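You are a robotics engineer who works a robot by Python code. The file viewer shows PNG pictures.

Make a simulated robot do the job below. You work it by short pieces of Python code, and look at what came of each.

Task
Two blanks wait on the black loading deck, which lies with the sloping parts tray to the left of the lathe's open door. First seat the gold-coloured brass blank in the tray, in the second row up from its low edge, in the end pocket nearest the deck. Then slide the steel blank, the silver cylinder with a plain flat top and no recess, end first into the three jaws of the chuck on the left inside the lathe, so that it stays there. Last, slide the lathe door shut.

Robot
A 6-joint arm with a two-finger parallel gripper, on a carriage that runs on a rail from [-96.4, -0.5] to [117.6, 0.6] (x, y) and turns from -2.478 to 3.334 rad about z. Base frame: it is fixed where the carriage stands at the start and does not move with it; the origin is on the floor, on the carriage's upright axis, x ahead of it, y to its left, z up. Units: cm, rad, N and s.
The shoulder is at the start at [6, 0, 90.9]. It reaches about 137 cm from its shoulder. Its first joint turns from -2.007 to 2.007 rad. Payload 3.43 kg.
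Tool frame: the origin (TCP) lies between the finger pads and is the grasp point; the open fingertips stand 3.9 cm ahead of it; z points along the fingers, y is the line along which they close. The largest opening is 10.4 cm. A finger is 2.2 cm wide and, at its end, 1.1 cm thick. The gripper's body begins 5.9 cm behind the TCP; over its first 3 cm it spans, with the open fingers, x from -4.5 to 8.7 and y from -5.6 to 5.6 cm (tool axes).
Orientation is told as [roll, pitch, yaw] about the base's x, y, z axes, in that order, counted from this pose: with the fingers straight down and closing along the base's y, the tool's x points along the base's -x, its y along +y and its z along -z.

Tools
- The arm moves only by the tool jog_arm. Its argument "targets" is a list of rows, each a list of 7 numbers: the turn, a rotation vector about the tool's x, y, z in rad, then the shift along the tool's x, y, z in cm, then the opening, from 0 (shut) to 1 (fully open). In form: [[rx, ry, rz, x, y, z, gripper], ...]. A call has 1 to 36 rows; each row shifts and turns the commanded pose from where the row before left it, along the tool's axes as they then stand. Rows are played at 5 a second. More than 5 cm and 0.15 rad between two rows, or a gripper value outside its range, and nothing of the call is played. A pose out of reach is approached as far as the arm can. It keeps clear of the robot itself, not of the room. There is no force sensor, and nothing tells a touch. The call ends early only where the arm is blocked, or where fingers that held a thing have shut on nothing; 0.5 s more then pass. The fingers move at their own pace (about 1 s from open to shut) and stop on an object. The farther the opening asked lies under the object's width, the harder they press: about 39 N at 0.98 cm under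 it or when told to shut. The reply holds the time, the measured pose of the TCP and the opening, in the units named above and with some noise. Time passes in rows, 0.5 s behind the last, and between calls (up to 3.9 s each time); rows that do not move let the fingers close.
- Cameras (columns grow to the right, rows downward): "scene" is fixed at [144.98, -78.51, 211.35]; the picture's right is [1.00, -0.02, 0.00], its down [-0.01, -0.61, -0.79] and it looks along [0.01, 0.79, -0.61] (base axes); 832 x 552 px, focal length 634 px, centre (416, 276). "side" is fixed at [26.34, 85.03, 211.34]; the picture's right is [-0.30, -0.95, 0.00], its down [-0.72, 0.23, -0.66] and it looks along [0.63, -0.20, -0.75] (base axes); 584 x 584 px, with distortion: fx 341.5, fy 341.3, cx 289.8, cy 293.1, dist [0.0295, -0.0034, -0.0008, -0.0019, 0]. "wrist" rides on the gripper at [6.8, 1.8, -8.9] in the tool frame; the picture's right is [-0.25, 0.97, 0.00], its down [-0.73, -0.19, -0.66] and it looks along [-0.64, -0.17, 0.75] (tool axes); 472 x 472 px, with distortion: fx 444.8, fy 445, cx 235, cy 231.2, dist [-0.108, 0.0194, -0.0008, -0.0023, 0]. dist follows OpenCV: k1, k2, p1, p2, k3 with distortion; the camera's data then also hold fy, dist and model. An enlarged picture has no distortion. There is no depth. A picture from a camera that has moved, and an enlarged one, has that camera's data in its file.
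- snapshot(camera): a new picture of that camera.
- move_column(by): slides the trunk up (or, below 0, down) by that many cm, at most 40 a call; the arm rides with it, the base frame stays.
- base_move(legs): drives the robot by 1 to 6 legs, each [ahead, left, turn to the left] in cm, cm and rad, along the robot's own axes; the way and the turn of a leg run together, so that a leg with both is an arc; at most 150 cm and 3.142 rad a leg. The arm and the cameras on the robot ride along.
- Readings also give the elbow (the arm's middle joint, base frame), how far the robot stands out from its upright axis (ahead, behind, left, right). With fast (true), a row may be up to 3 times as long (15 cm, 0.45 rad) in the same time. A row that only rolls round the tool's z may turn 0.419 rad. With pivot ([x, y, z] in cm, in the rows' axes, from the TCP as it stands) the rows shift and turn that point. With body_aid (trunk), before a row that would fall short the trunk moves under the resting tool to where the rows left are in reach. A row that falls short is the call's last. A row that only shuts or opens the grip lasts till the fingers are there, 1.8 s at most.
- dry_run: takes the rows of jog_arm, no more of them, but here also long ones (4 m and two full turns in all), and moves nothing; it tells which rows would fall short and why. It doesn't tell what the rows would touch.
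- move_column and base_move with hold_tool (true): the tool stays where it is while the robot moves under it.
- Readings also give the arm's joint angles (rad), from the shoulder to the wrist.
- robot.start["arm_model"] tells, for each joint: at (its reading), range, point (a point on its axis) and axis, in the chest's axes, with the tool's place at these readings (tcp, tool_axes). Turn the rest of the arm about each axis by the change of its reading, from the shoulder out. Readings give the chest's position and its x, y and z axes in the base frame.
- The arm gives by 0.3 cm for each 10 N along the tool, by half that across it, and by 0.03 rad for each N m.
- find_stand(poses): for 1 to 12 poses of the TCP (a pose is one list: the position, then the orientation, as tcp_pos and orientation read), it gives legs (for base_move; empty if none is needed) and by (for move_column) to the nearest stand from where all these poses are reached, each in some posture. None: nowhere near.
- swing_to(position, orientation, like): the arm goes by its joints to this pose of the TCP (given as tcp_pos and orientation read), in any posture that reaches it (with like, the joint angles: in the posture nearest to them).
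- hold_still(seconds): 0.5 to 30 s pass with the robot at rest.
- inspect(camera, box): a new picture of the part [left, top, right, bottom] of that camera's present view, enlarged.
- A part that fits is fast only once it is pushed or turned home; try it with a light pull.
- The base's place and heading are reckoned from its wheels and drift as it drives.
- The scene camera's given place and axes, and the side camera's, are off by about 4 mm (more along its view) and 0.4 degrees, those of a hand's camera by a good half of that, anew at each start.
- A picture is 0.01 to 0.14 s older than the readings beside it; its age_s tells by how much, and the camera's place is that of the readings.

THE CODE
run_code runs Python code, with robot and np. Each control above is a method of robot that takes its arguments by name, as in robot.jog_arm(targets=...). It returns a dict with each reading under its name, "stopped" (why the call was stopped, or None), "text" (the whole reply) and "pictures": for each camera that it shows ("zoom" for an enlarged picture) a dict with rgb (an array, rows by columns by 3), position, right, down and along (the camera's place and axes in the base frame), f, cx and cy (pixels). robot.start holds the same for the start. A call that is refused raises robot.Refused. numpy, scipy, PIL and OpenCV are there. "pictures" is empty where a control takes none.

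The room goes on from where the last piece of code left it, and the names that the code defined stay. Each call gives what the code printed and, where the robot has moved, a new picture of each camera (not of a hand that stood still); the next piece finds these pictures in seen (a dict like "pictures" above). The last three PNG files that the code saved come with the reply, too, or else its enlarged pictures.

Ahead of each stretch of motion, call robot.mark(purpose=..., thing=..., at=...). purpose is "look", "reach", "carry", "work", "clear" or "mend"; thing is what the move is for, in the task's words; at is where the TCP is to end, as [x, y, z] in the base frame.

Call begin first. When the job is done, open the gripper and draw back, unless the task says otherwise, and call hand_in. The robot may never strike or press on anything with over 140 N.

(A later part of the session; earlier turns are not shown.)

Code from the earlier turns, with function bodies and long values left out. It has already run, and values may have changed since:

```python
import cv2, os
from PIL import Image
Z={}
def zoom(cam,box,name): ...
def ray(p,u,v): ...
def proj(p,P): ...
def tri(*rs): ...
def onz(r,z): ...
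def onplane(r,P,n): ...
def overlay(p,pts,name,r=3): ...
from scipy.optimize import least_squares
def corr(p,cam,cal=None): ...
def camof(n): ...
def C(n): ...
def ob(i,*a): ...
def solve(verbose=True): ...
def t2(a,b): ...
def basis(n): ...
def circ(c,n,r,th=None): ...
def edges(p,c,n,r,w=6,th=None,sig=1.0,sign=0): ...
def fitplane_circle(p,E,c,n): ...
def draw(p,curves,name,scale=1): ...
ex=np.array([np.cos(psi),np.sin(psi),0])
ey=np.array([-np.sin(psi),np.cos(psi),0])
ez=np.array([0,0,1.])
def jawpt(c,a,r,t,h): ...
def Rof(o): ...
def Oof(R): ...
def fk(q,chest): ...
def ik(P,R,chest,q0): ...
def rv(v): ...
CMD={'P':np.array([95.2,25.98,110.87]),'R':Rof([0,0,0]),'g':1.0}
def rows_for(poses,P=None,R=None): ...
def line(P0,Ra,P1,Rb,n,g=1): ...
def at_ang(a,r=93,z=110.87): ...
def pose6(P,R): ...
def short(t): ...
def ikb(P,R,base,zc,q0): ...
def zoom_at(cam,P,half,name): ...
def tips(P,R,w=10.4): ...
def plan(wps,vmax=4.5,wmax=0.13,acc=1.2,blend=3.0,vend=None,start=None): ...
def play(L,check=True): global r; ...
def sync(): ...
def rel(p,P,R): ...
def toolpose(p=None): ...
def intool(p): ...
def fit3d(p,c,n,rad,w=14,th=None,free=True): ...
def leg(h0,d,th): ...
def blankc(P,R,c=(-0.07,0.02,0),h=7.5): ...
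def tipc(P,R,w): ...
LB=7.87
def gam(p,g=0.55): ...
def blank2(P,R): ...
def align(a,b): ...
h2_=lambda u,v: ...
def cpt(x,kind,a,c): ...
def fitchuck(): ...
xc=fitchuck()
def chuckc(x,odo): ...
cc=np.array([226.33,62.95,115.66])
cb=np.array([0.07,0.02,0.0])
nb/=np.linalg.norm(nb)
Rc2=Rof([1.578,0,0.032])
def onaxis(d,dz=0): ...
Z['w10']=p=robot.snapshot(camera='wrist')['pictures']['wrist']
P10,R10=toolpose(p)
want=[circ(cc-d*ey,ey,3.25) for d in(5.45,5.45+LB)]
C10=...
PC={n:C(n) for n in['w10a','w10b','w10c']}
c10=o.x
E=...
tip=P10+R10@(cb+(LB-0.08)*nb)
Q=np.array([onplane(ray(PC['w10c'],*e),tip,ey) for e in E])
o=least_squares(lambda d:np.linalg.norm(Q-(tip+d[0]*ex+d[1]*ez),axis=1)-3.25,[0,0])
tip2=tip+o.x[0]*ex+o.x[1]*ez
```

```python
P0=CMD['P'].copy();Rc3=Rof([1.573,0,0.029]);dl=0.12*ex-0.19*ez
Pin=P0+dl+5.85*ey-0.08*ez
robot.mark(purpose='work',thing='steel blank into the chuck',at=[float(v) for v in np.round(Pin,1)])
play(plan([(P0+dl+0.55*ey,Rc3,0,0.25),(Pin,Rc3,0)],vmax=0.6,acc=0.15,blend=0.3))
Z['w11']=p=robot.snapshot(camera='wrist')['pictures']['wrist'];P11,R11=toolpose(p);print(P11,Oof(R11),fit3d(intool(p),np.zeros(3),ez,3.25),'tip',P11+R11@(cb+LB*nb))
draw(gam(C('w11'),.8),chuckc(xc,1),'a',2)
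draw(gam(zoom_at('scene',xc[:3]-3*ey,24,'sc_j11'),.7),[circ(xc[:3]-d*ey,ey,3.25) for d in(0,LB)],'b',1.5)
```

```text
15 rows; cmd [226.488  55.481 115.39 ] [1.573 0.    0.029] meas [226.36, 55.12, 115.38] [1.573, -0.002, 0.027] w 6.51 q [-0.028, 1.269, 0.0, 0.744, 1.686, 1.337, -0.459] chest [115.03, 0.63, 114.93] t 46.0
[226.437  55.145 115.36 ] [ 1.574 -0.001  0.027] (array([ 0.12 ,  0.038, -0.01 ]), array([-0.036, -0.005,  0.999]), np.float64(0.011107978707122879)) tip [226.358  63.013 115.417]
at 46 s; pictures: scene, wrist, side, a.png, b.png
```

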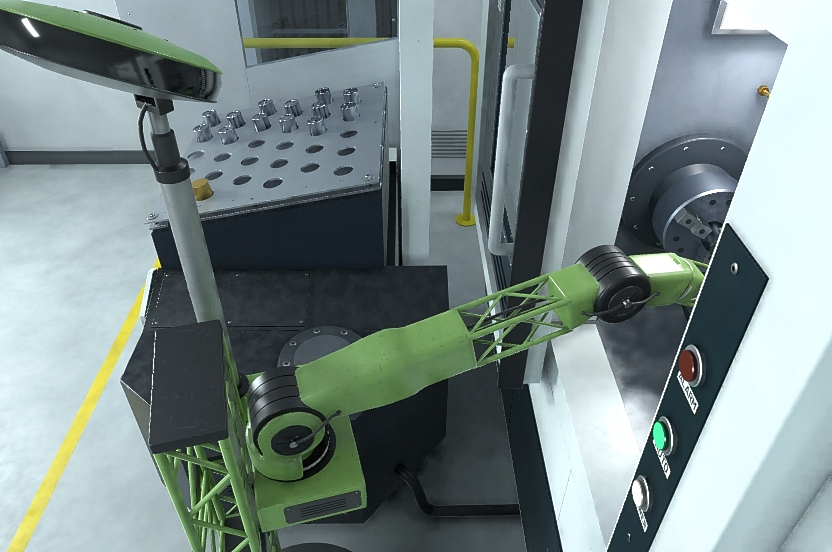

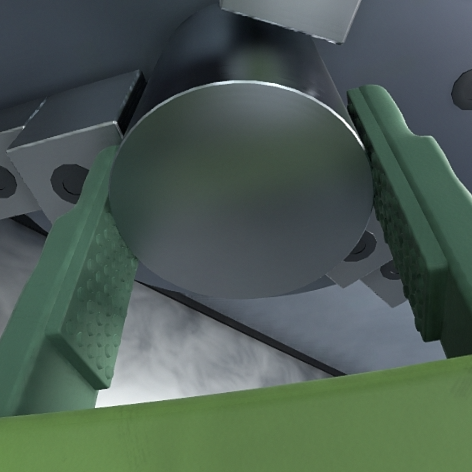

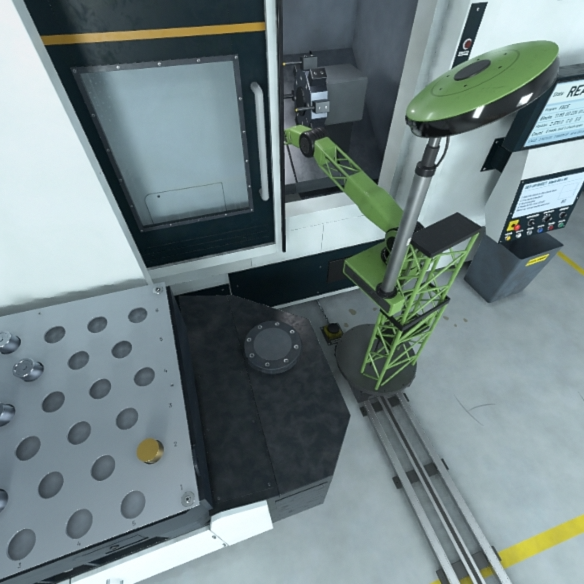

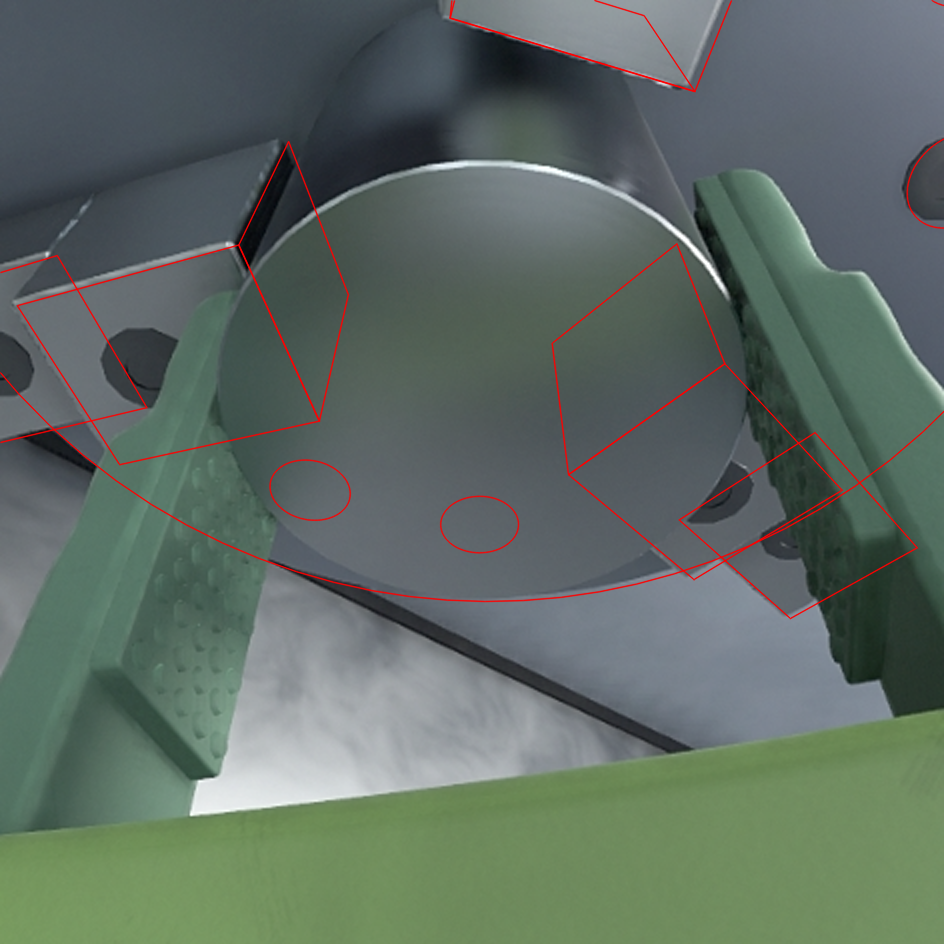

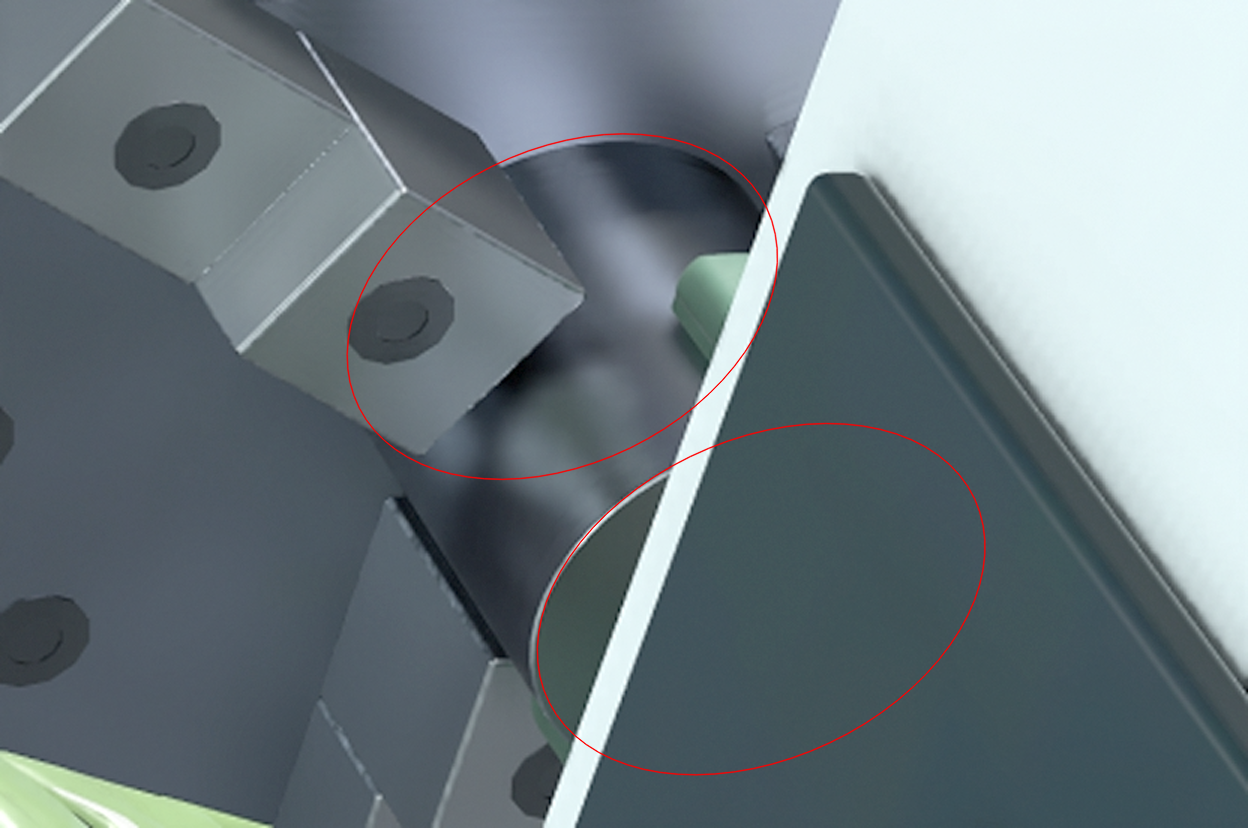

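```python
robot.mark(purpose='clear',thing='steel blank',at=[217.0,34.0,117.0])
play([(CMD['P'],CMD['R'],0.73)],check=False)
Z['w12']=p=robot.snapshot(camera='wrist')['pictures']['wrist'];P12,R12=toolpose(p);f_=fit3d(intool(p),np.zeros(3),ez,3.25,w=25);print(P12,Oof(R12),f_,'rear',P12+R12@f_[0],R12@f_[1])
draw(gam(zoom_at('scene',xc[:3]-3*ey,24,'sc_j12'),.7),[circ(xc[:3]-d*ey,ey,3.25) for d in(0,LB)],'b',1.5)
sd=C('sd_door')
print('handle mount',onplane(ray(sd,263,70),[170,53.1,0],ey),onplane(ray(sd,284,366),[170,53.1,0],ey))
print('bar width',np.linalg.norm(onplane(ray(C('sc_door'),279,280),[166,53.1,0],ey)-onplane(ray(C('sc_door'),305,280),[166,53.1,0],ey)))
for uv in[(322,508),(324,532),(337,530),(341,532),(350,533)]: print(uv,onz(ray(sd,*uv),76.4),onplane(ray(sd,*uv),[170.5,45,0],ex))
```

```text
1 rows; cmd [226.488  55.481 115.39 ] [1.573 0.    0.029] meas [226.43, 55.03, 115.7] [1.563, -0.005, 0.029] w 7.65 q [-0.026, 1.265, 0.0, 0.742, 1.676, 1.332, -0.454] chest [114.97, 0.59, 114.96] t 46.6
[226.361  55.027 115.817] [ 1.565 -0.004  0.025] (array([ 0.289, -0.551, -0.026]), array([-0.142, -0.003,  0.99 ]), np.float64(0.02372307469814383)) rear [226.076  54.991 115.265] [ 0.117  0.993 -0.009]
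handle mount [172.686  53.114 163.074] [172.465  53.113 116.092]
bar width 2.837548728949694
(322, 508) [178.652  45.669  76.4  ] [170.486  47.773  83.646]
(324, 532) [171.251  47.359  76.4  ] [170.487  47.557  77.113]
(337, 530) [171.026  44.607  76.4  ] [170.501  44.754  76.891]
(341, 532) [170.185  43.991  76.4  ] [170.506  43.9    76.098]
(350, 533) [169.326  42.298  76.4  ] [170.516  41.944  75.276]
at 47 s; pictures: scene, wrist, side, b.png
```

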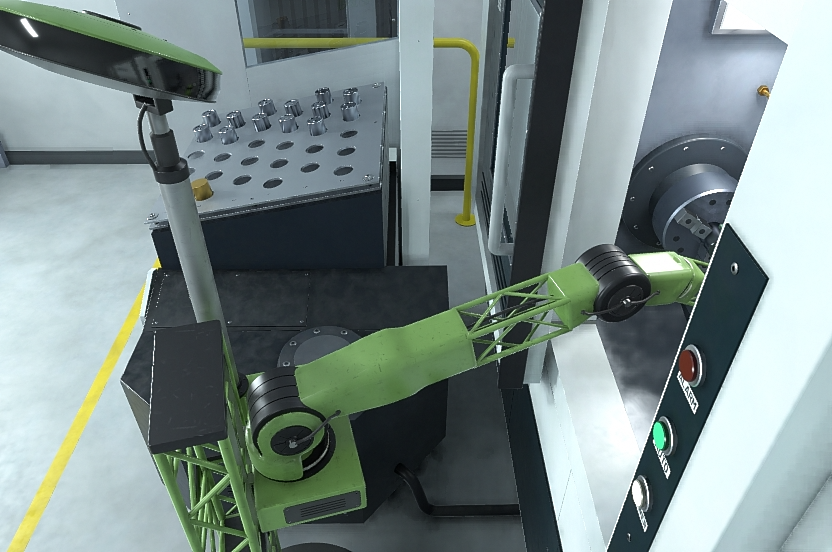

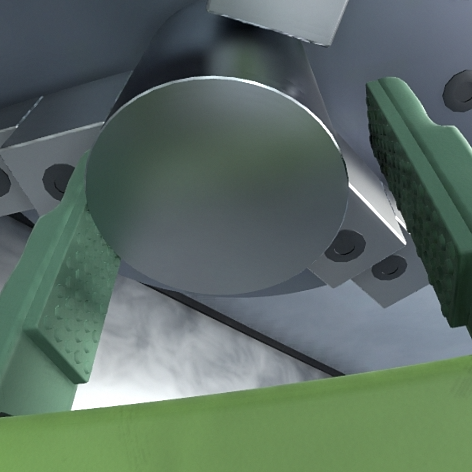

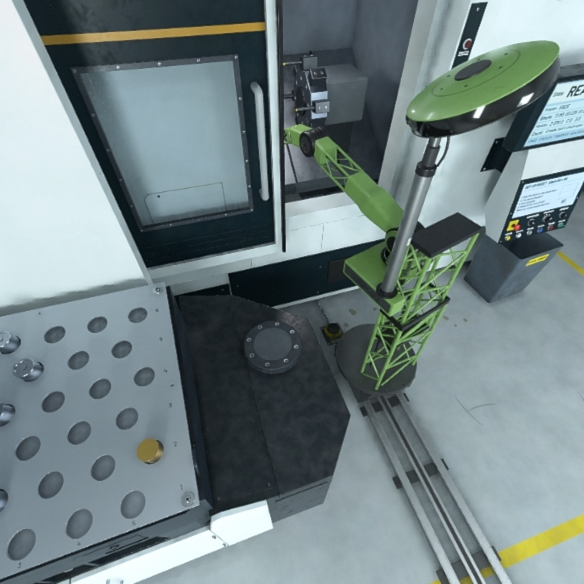

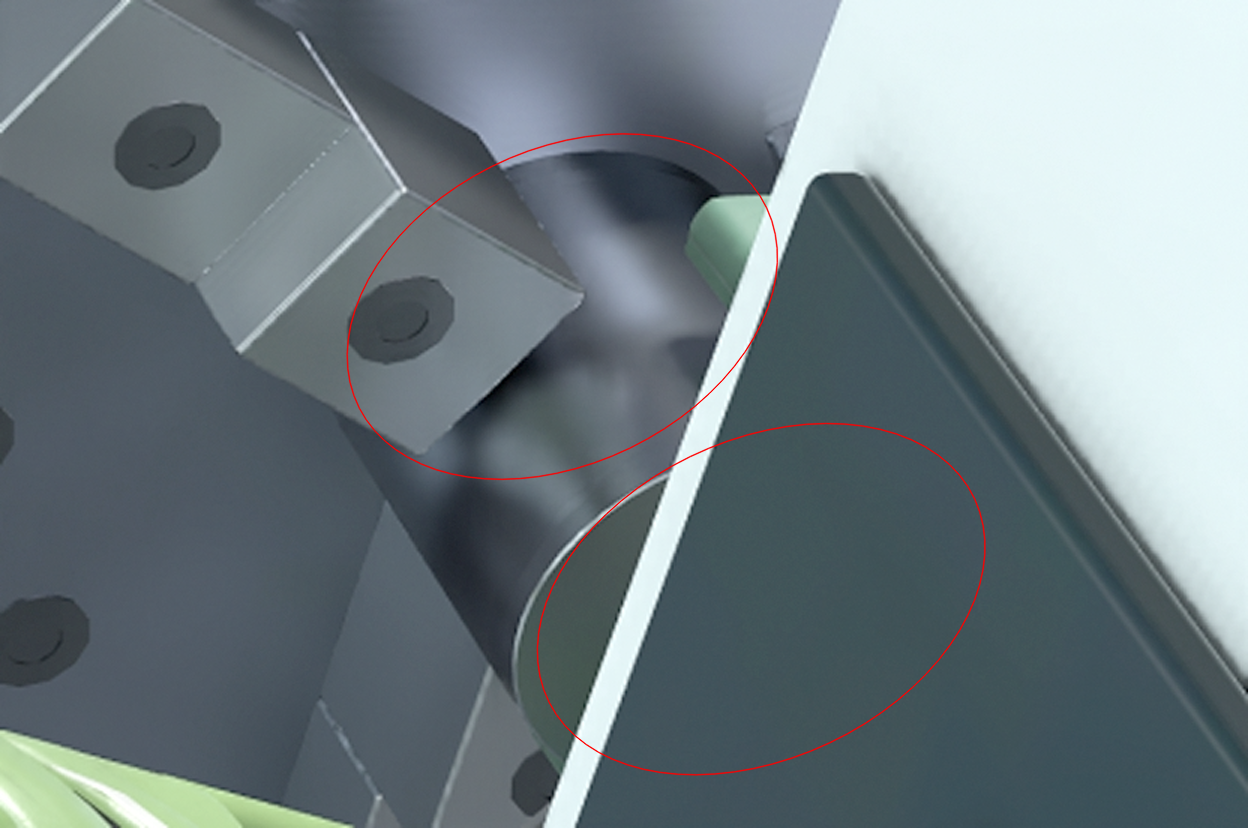

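```python
P0=CMD['P'].copy()
play(plan([(P0-0.3*ey-0.55*ez,Rc3,0.73,0.25),(P0-1.5*ey-0.55*ez,Rc3,0.8,0.7),(P0-7*ey-0.5*ez,Rc3,0.8,2.0),([216,34,117],Rc3,0.8)],vmax=3.5,acc=0.6,blend=0.5))
Z['w13']=p=robot.snapshot(camera='wrist')['pictures']['wrist']
seat=-0.38*ex-0.3*ez
draw(gam(C('w13'),.8),chuckc(xc,1)+[circ(cc+seat-d*ey,ey,3.25) for d in(0,LB)],'a',2)
draw(gam(zoom_at('scene',xc[:3]-3*ey,24,'sc_j13'),.7),[circ(xc[:3]+seat-d*ey,ey,3.25) for d in(0,LB)],'b',1.5)
```

```text
17 rows; cmd [216.  34. 117.] [1.573 0.    0.029] meas [216.02, 33.82, 116.9] [1.574, -0.002, 0.031] w 8.36 q [0.155, 1.023, 0.0, 1.354, 1.627, 1.52, -0.81] chest [114.87, 0.62, 114.89] t 51.4
at 51 s; pictures: scene, wrist, side, a.png, b.png
```

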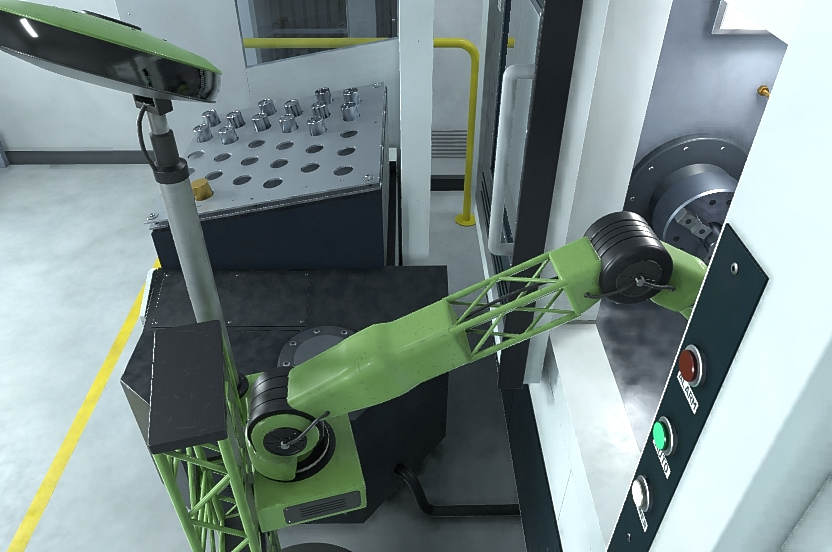

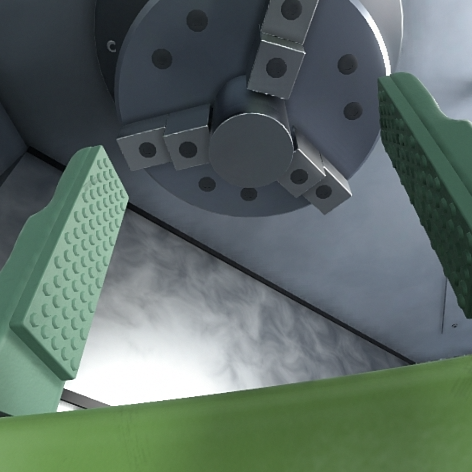

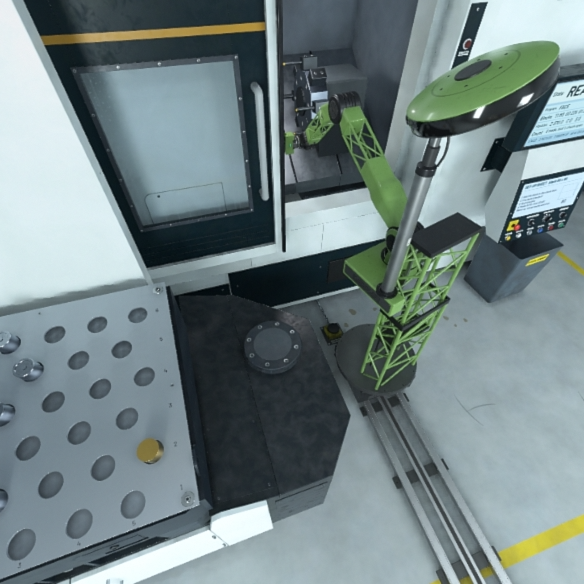

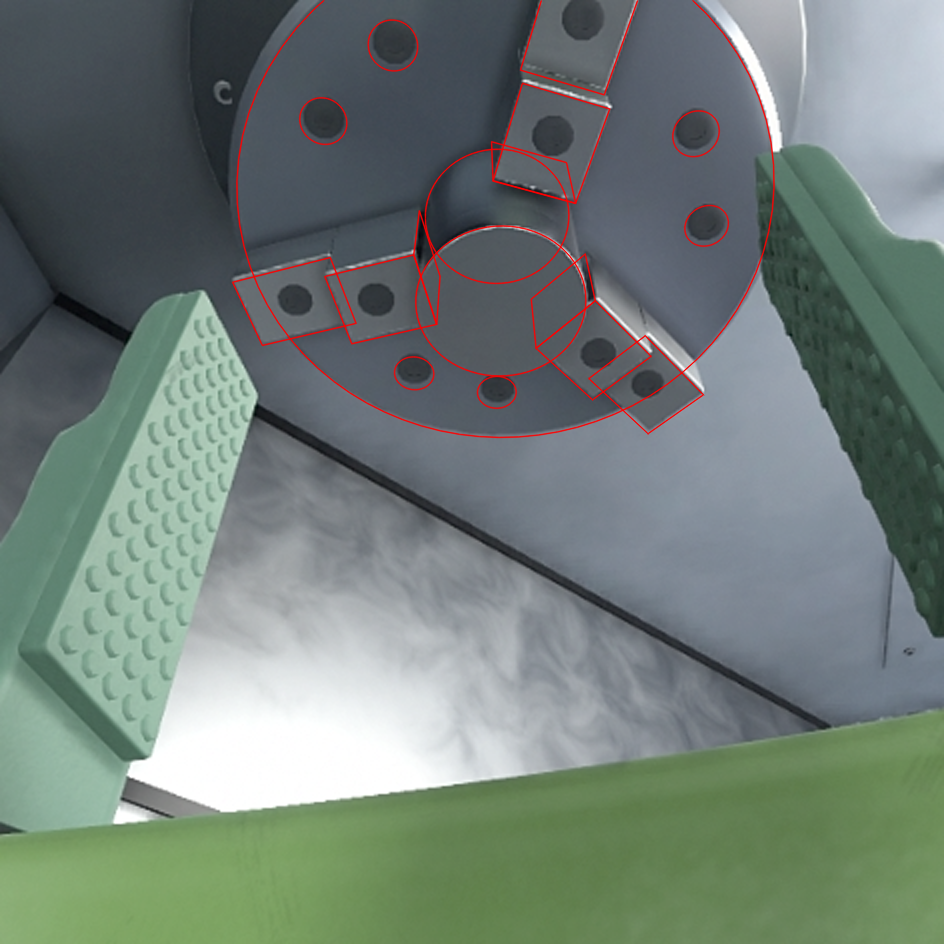

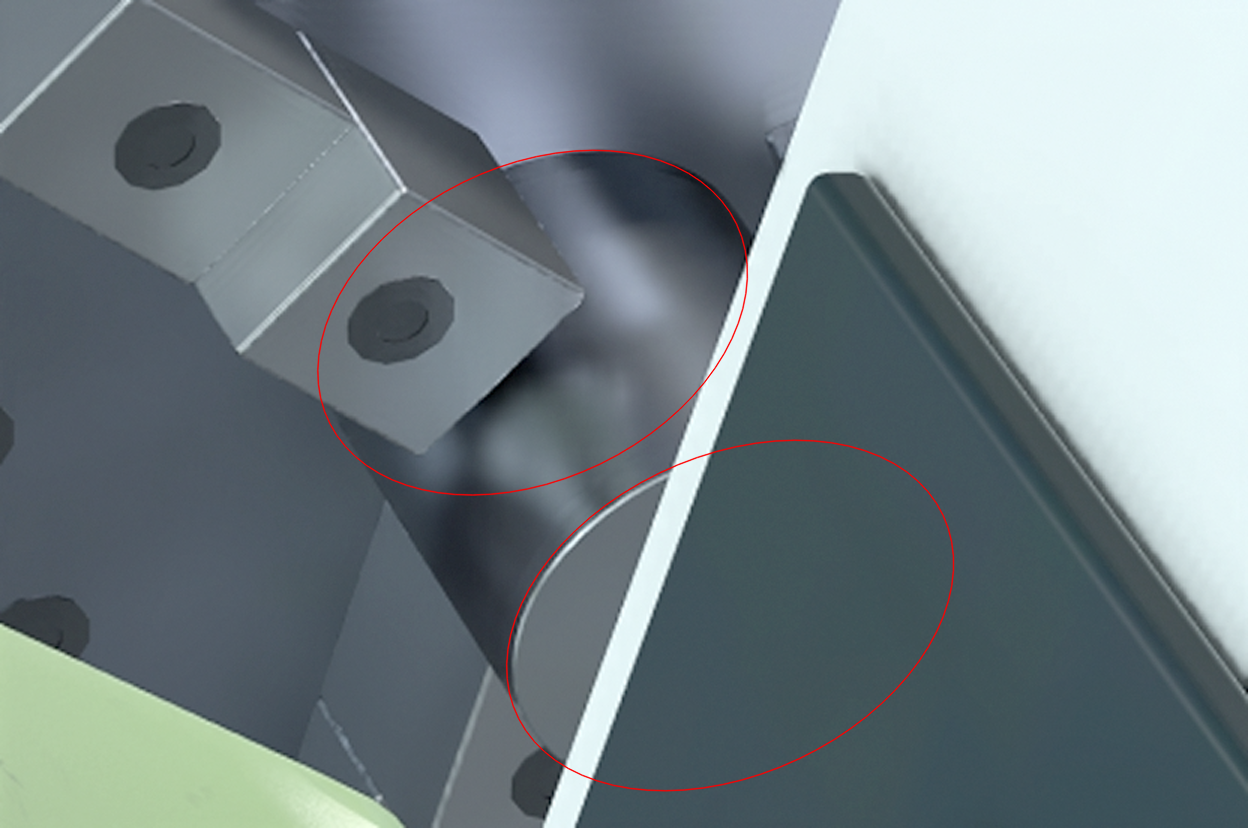

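```python
print([onz(ray(C('sc_sill'),*uv),76.4) for uv in[(224,20),(238,110),(249,185)]])
hb=np.array([166.25,53.08,130.0])
def Rdoor(yaw): return Rof([0,-np.pi/2,yaw])
for u in(0,.25,.5,.75,1): print(ikb(hb-77*u*ey,Rdoor(0.4-0.85*u),[41,.3,0.13],114.9,[0,1,0,1,0,-.5,0]))
robot.mark(purpose='reach',thing='lathe door handle',at=[166.3,53.1,130.0])
r=robot.base_move(legs=[leg(0.262,-73.5,-0.131)]);print(r['text'])
```

```text
[array([169.939,  86.18 ,  76.4  ]), array([170.01 ,  64.561,  76.4  ]), array([169.965,  49.019,  76.4  ])]
(array([-0.283,  1.111,  0.   ,  0.809,  0.038, -0.35 , -0.036]), np.float64(6.349160794042132e-13))
(array([-0.154,  0.99 ,  0.   ,  1.102,  0.193, -0.529, -0.167]), np.float64(6.370270354383957e-14))
(array([-0.012,  0.938,  0.   ,  1.229,  0.292, -0.616, -0.241]), np.float64(8.158740322820595e-11))
(array([ 0.137,  0.933,  0.   ,  1.24 ,  0.392, -0.64 , -0.321]), np.float64(3.1310020376549517e-14))
(array([ 0.285,  0.976,  0.   ,  1.135,  0.534, -0.609, -0.451]), np.float64(4.42019550779217e-14))
time: 55.5
tcp_pos: [146.72, 20.71, 116.95]
orientation: [1.573, -0.003, -0.094]
grip_width: 8.36
joint angles: [0.155, 1.023, 0.0, 1.354, 1.628, 1.52, -0.81]
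elbow: [109.26, -0.17, 147.06]
trunk travel left (down, up): [-76.4, 22.6]
robot x, y, heading: [42.19, 0.38, 0.136]
stands out: [109.2, 162.1, 38.0, 26.3]
chest position: [42.28, 0.12, 114.88]
chest axes: [[0.9906, 0.1365, -0.0002], [-0.1365, 0.9906, -0.0001], [0.0002, 0.0001, 1.0]]
at 55 s; pictures: scene, wrist, side
```

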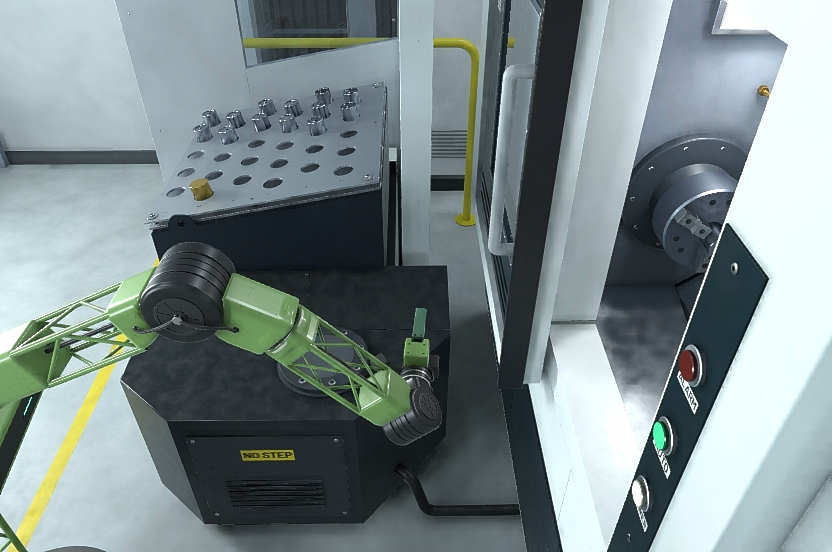

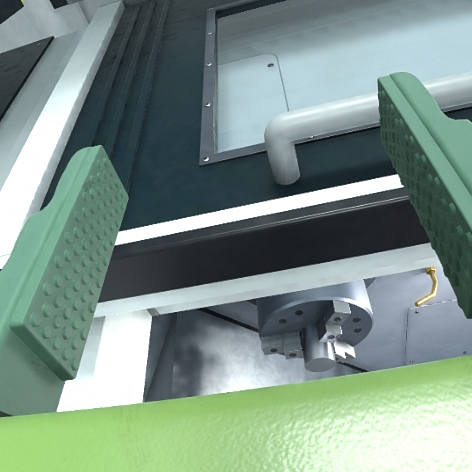

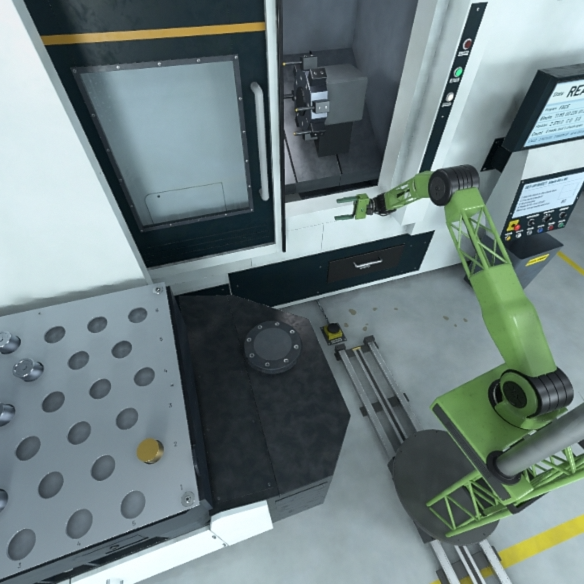

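```python
Z['w14']=seen['wrist'];P14,R14=toolpose(Z['w14']);print(P14,Oof(R14))
print('mount',t2(('w14',288,177),('sd_door',284,366)),'window screw',t2(('w14',205.5,158.5),('sd_door',255.5,415.5)))
draw(C('w14'),[circ([166.25,53.08,z],ez,1.4) for z in(119,122,125,130,133)]+[circ([x,53.08,116.6],ex,1.4) for x in(172.3,)]+chuckc(xc,0)[:1]+[np.array([[169.45,42.35,100],[169.45,42.35,112],[169.45,42.35,124]])],'a',2)
draw(zoom_at('scene',P14,40,'sc_g14'),[np.array([P14+R14@np.array([dx,sg*(8.36/2+t),3.42]) for dx,t in[(-1.1,0),(1.1,0),(1.1,1.1),(-1.1,1.1)]]) for sg in(-1,1)],'b',1)
base=[42.22,0.25,0.137];zc=114.88;CMD.update(P=(P14+np.array(r['tcp_pos']))/2,R=Rof([1.573,-0.002,-0.095]))
def fkb(q):
    Rz=rv([0,0,base[2]]);p_,r_,pts=fk(q,np.array([0,0,zc]));b=np.array([base[0],base[1],0]);return Rz@p_+b,Rz@r_,pts@Rz.T+b
qs=ikb(CMD['P'],CMD['R'],base,zc,r['joint angles'])[0];Rg=Rdoor(0.4);pre=hb-9*Rg[:,2]
qe=ikb(pre,Rg,base,zc,[0,1,0,1,0,-.5,0])[0];print(qs,qe)
for u in np.linspace(0,1,11): p_,r_,_=fkb(qs+(qe-qs)*u);print(round(u,1),p_,p_+3.4*r_[:,2],r_[:,2])
```

```text
[146.699  20.563 117.114] [ 1.574 -0.003 -0.094]
mount (array([172.405,  52.957, 116.87 ]), [0.6626334912742654, 0.6626334912742419]) window screw (array([172.066,  59.11 , 107.351]), [0.0884993908960111, 0.08849939089599872])
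[ 0.156  1.022  0.     1.354  1.627  1.519 -0.808] [-0.282  0.931  0.     1.245  0.034 -0.606 -0.028]
0.0 [146.71   20.636 117.032] [147.032  24.021 117.039] [0.095 0.995 0.002]
0.1 [146.894  24.172 112.795] [147.202  27.446 111.93 ] [ 0.09   0.963 -0.254]
0.2 [147.431  26.394 109.152] [147.811  29.346 107.508] [ 0.112  0.868 -0.484]
0.3 [148.598  27.663 106.586] [149.184  30.14  104.332] [ 0.172  0.729 -0.663]
0.4 [150.479  28.5   105.48 ] [151.417  30.435 102.846] [ 0.276  0.569 -0.775]
0.5 [152.938  29.493 106.064] [154.352  30.91  103.317] [ 0.416  0.417 -0.808]
0.6 [155.623  31.183 108.39 ] [157.582  32.199 105.804] [ 0.576  0.299 -0.761]
0.7 [158.026  33.974 112.319] [160.518  34.768 110.147] [ 0.733  0.234 -0.639]
0.8 [159.564  38.053 117.539] [162.485  38.836 115.986] [ 0.859  0.23  -0.457]
0.9 [159.684  43.355 123.607] [162.841  44.331 122.805] [ 0.928  0.287 -0.236]
1.0 [157.96   49.575 130.   ] [161.092  50.899 130.   ] [0.921 0.389 0.   ]
at 55 s; pictures: a.png, b.png
```

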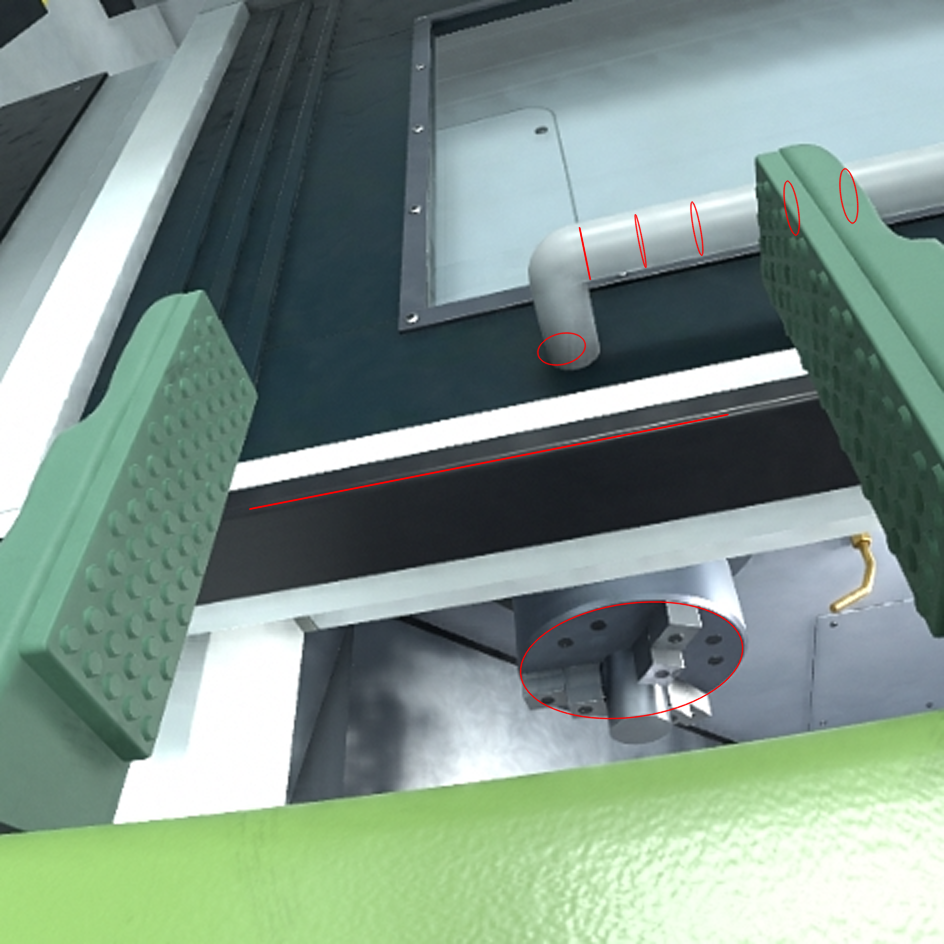

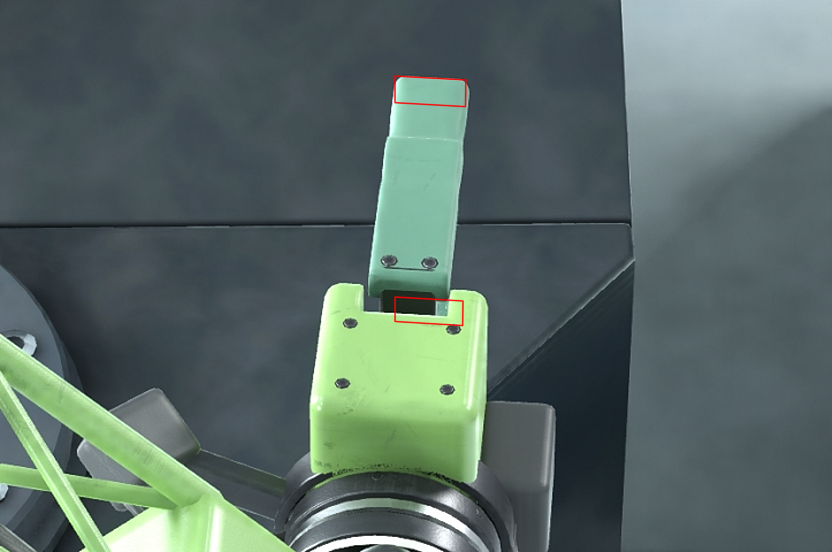

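```python
from scipy.interpolate import PchipInterpolator as PI
f5=PI([0,.25,.55,.715,.86,1],[qs[4],1.35,.6,.42,.28,qe[4]]);ctl=hb-17*Rg[:,2]-[0,1,3]
W=[];q=qs.copy()
for u in np.linspace(0,1,41)[1:]:
    Pt=(1-u)**2*CMD['P']+2*u*(1-u)*ctl+u*u*pre
    q[4]=f5(u);q[5]=qs[5]+(qe[5]-qs[5])*u;q[6]=(1-u)*(qs[4]+qs[6])+u*(qe[4]+qe[6])-q[4]
    def f(x): qq=q.copy();qq[[0,1,3]]=x;return fkb(qq)[0]-Pt
    q[[0,1,3]]=least_squares(f,q[[0,1,3]]).x;p_,r_,pts=fkb(q);U,_,Vt=np.linalg.svd(r_);W.append((p_,U@Vt,0.8-0.22*u))
    if round(u*40)%4==0: print(round(u,2),p_,r_[:,2],q,'wrist',pts[5])
L=plan(W+[(hb-4*Rg[:,2],Rg,0.58),(hb,Rg,0.58,1.3)],vmax=3.6,wmax=0.13,acc=0.8,blend=4)
rows=np.array(rows_for(L));print(len(L),np.linalg.norm(rows[:,:3],axis=1).max(),np.linalg.norm(rows[:,3:6],axis=1).max())
print(robot.dry_run(targets=rows_for(L+[(hb-79*u*ey,Rdoor(0.4-0.9*u),.3) for u in(.2,.4,.6,.8,1)]))['text'])
print(ikb(hb-79*ey,Rdoor(-0.5),base,zc,qe))
```

```text
0.1 [147.521  25.394 118.956] [ 0.144  0.971 -0.191] [ 0.101  0.961  0.     1.349  1.549  1.307 -0.811] wrist [144.44    4.566 123.057]
0.2 [148.402  29.737 120.74 ] [ 0.196  0.902 -0.384] [ 0.04   0.91   0.     1.322  1.424  1.094 -0.767] wrist [144.2    10.386 128.985]
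0.3 [149.353  33.667 122.386] [ 0.272  0.788 -0.553] [-0.026  0.87   0.     1.286  1.252  0.882 -0.677] wrist [143.525  16.773 134.249]
0.4 [150.373  37.182 123.891] [ 0.375  0.619 -0.69 ] [-0.101  0.843  0.     1.244  0.973  0.669 -0.479] wrist [142.331  23.912 138.701]
0.5 [151.464  40.283 125.258] [ 0.518  0.462 -0.72 ] [-0.171  0.827  0.     1.232  0.696  0.457 -0.283] wrist [140.344  30.382 140.7  ]
0.6 [152.623  42.97  126.485] [ 0.661  0.379 -0.648] [-0.221  0.824  0.     1.246  0.536  0.244 -0.204] wrist [138.443  34.838 140.374]
0.7 [153.853  45.242 127.573] [ 0.78   0.338 -0.526] [-0.256  0.833  0.     1.263  0.435  0.032 -0.185] wrist [137.111  37.983 138.848]
0.8 [155.153  47.101 128.521] [ 0.871  0.32  -0.373] [-0.28   0.853  0.     1.271  0.343 -0.181 -0.174] wrist [136.473  40.235 136.525]
0.9 [156.522  48.545 129.33 ] [ 0.924  0.329 -0.196] [-0.291  0.886  0.     1.267  0.223 -0.393 -0.136] wrist [136.703  41.498 133.533]
1.0 [157.96   49.575 130.   ] [0.921 0.389 0.   ] [-0.282  0.931  0.     1.245  0.034 -0.606 -0.028] wrist [138.204  41.222 129.998]
26 0.12684955054303407 2.6010049058081357
every row is in reach
(array([ 0.303,  0.968,  0.   ,  1.155,  0.584, -0.636, -0.489]), np.float64(3.5483163647522e-14))
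at 55 s; pictures: scene, wrist, side
```

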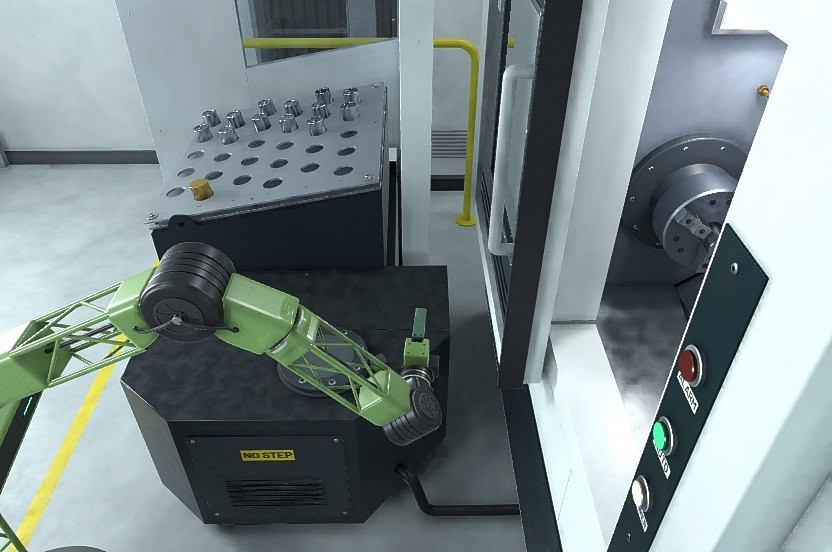

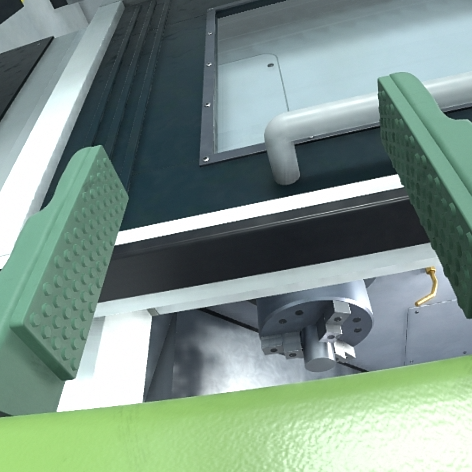

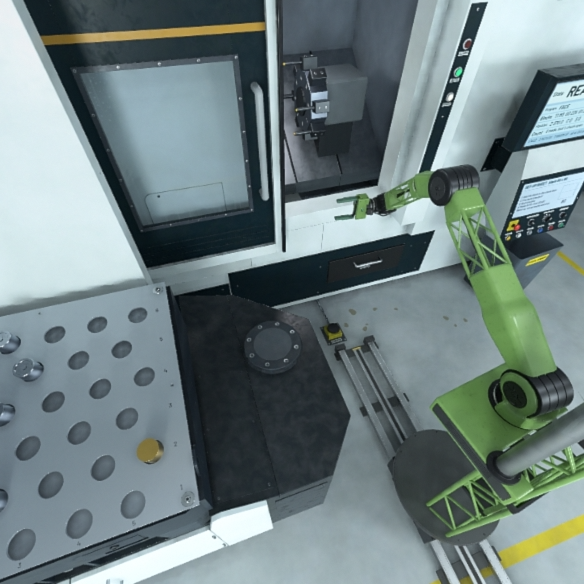

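```python
play(L)
Z['w15']=p=robot.snapshot(camera='wrist')['pictures']['wrist'];print(toolpose(p)[0])
draw(C('w15'),[circ([166.25,53.08,z],ez,1.4) for z in(127,130,133,137)],'a',1.5)
draw(zoom_at('scene',hb,46,'sc_g15'),[],'b',1);draw(zoom_at('side',hb,30,'sd_g15'),[],'c',1)
```

```text
code51:2: UserWarning: Gimbal lock detected. Setting third angle to zero since it is not possible to uniquely determine all angles.
  play(L)
26 rows; cmd [166.25  53.08 130.  ] [ 0.4   -1.571  0.   ] meas [166.36, 52.94, 129.93] [-0.324, -1.569, 0.728] w 6.12 q [-0.281, 1.087, 0.0, 0.867, 0.04, -0.38, -0.038] chest [42.23, 0.1, 114.88] t 61.7
[166.397  52.91  130.035]
at 62 s; pictures: scene, wrist, side, a.png, b.png, c.png
```

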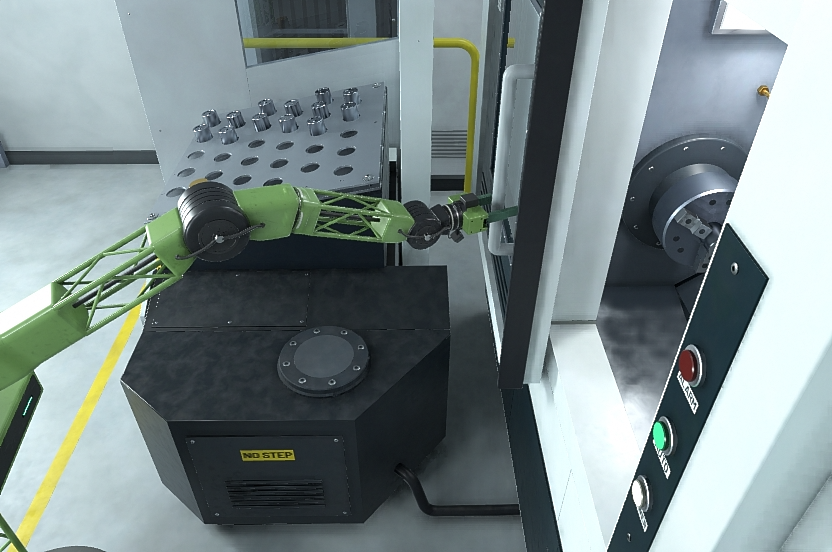

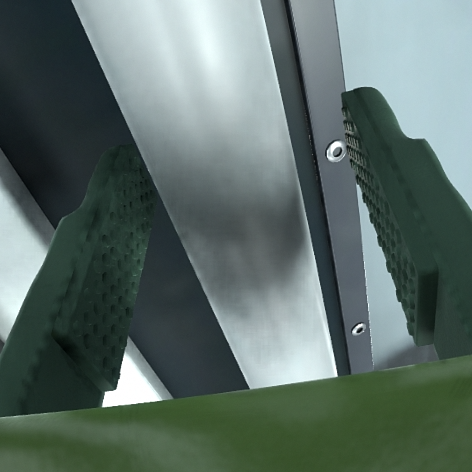

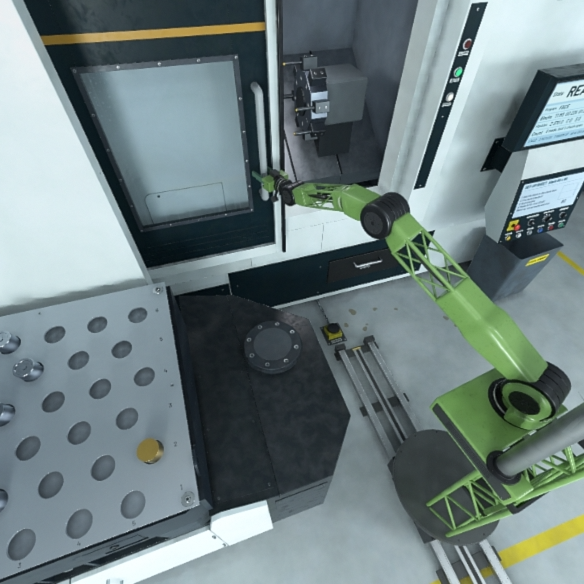

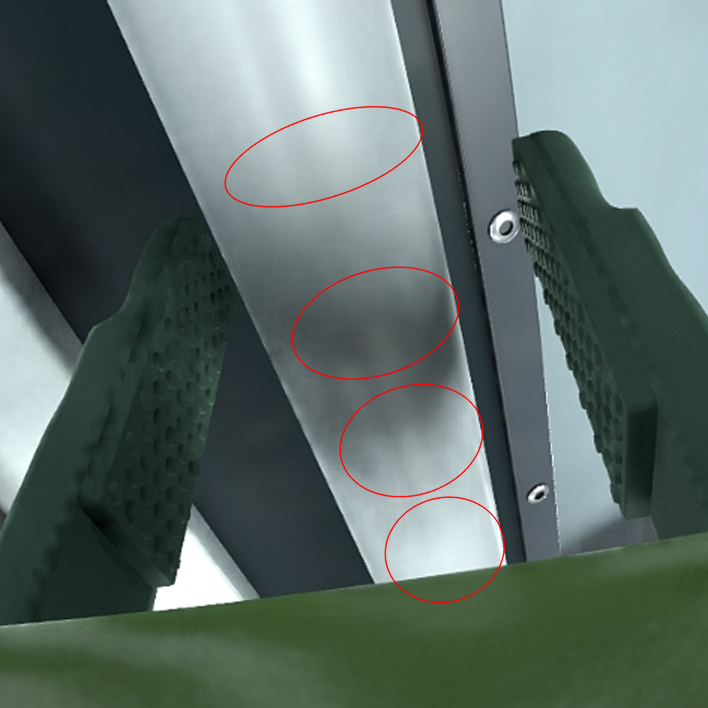

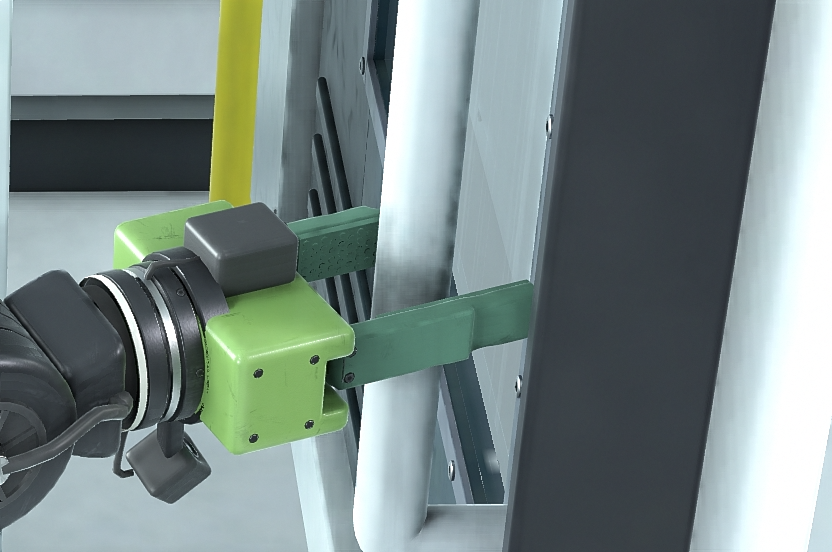

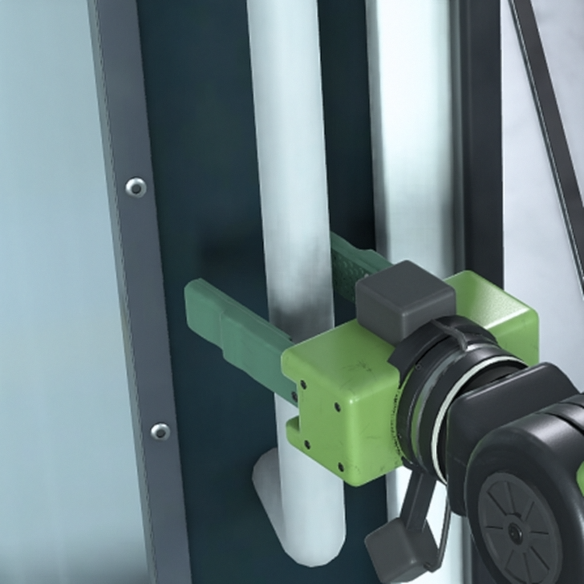

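```python
import warnings;warnings.filterwarnings('ignore')
play([(CMD['P'],Rg,0.245)],check=False)
robot.mark(purpose='work',thing='lathe door',at=[float(v) for v in np.round(hb-76.6*ey,1)])
def dpose(d,g=0.245): return (hb-d*ey,Rdoor(0.4-0.88*min(d/76,1)),g)
if 2.6<r['grip_width']<3.4:
    play(plan([dpose(69)],vmax=2.8,acc=0.35))
```

```text
1 rows; cmd [166.25  53.08 130.  ] [ 0.4   -1.571  0.   ] meas [166.38, 53.03, 129.91] [-0.356, -1.569, 0.758] w 3.1 q [-0.279, 1.087, 0.0, 0.867, 0.04, -0.382, -0.038] chest [42.23, 0.1, 114.89] t 62.5
33 rows; cmd [166.602 -15.919 130.   ] [-0.399 -1.571  0.   ] meas [166.62, -15.44, 129.86] [2.468, -1.571, -2.853] w 3.1 q [0.222, 0.937, 0.0, 1.234, 0.503, -0.663, -0.407] chest [42.15, 0.26, 114.91] t 69.6
at 70 s; pictures: scene, wrist, side
```

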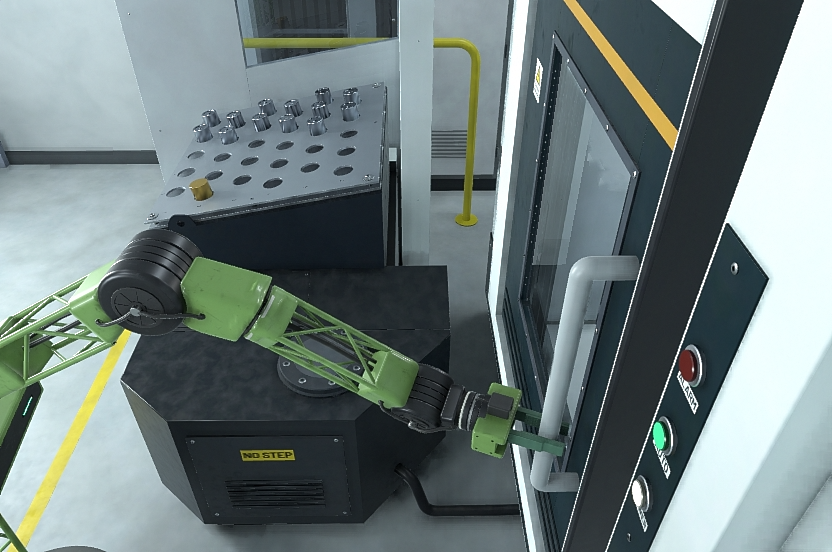

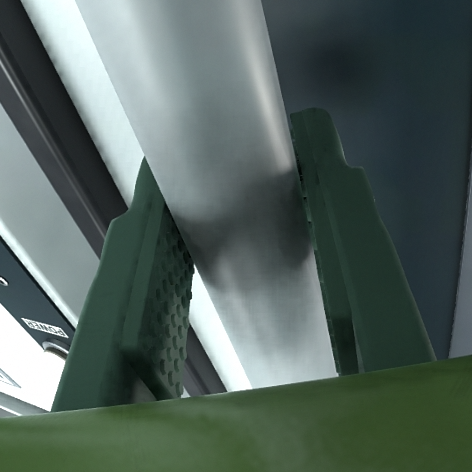

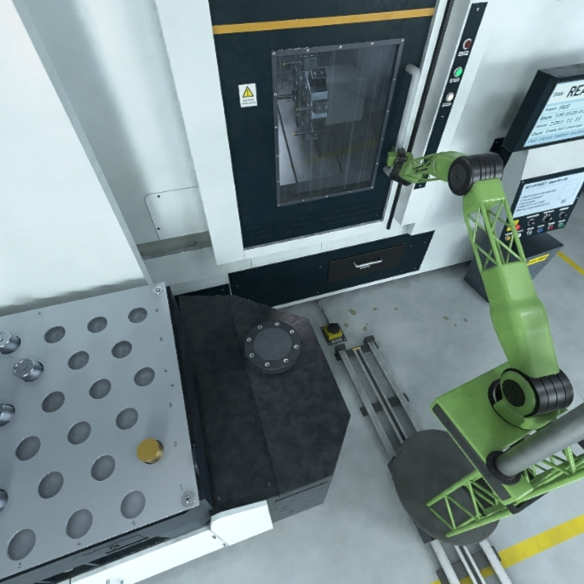

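```python
p=zoom_at('side',[170,-30,82],25,'sd_gap')
def vline(x,y,z0,z1): return np.array([[x,y,z0],[x,y,z1]])
draw(p,[vline(169.8,42.33-68.5,76.4,100),vline(170.6,-34.25,76.7,100)],'a',1.5)
p=zoom_at('side',[170,62,82],30,'sd_trail');draw(p,[],'b',1)
p=zoom_at('scene',[170,-30,178],70,'sc_gap');draw(p,[vline(169.8,42.33-68.5,165,195),vline(170.6,-34.25,165,195)],'c',1)
```

```text
at 70 s; pictures: a.png, b.png, c.png
```

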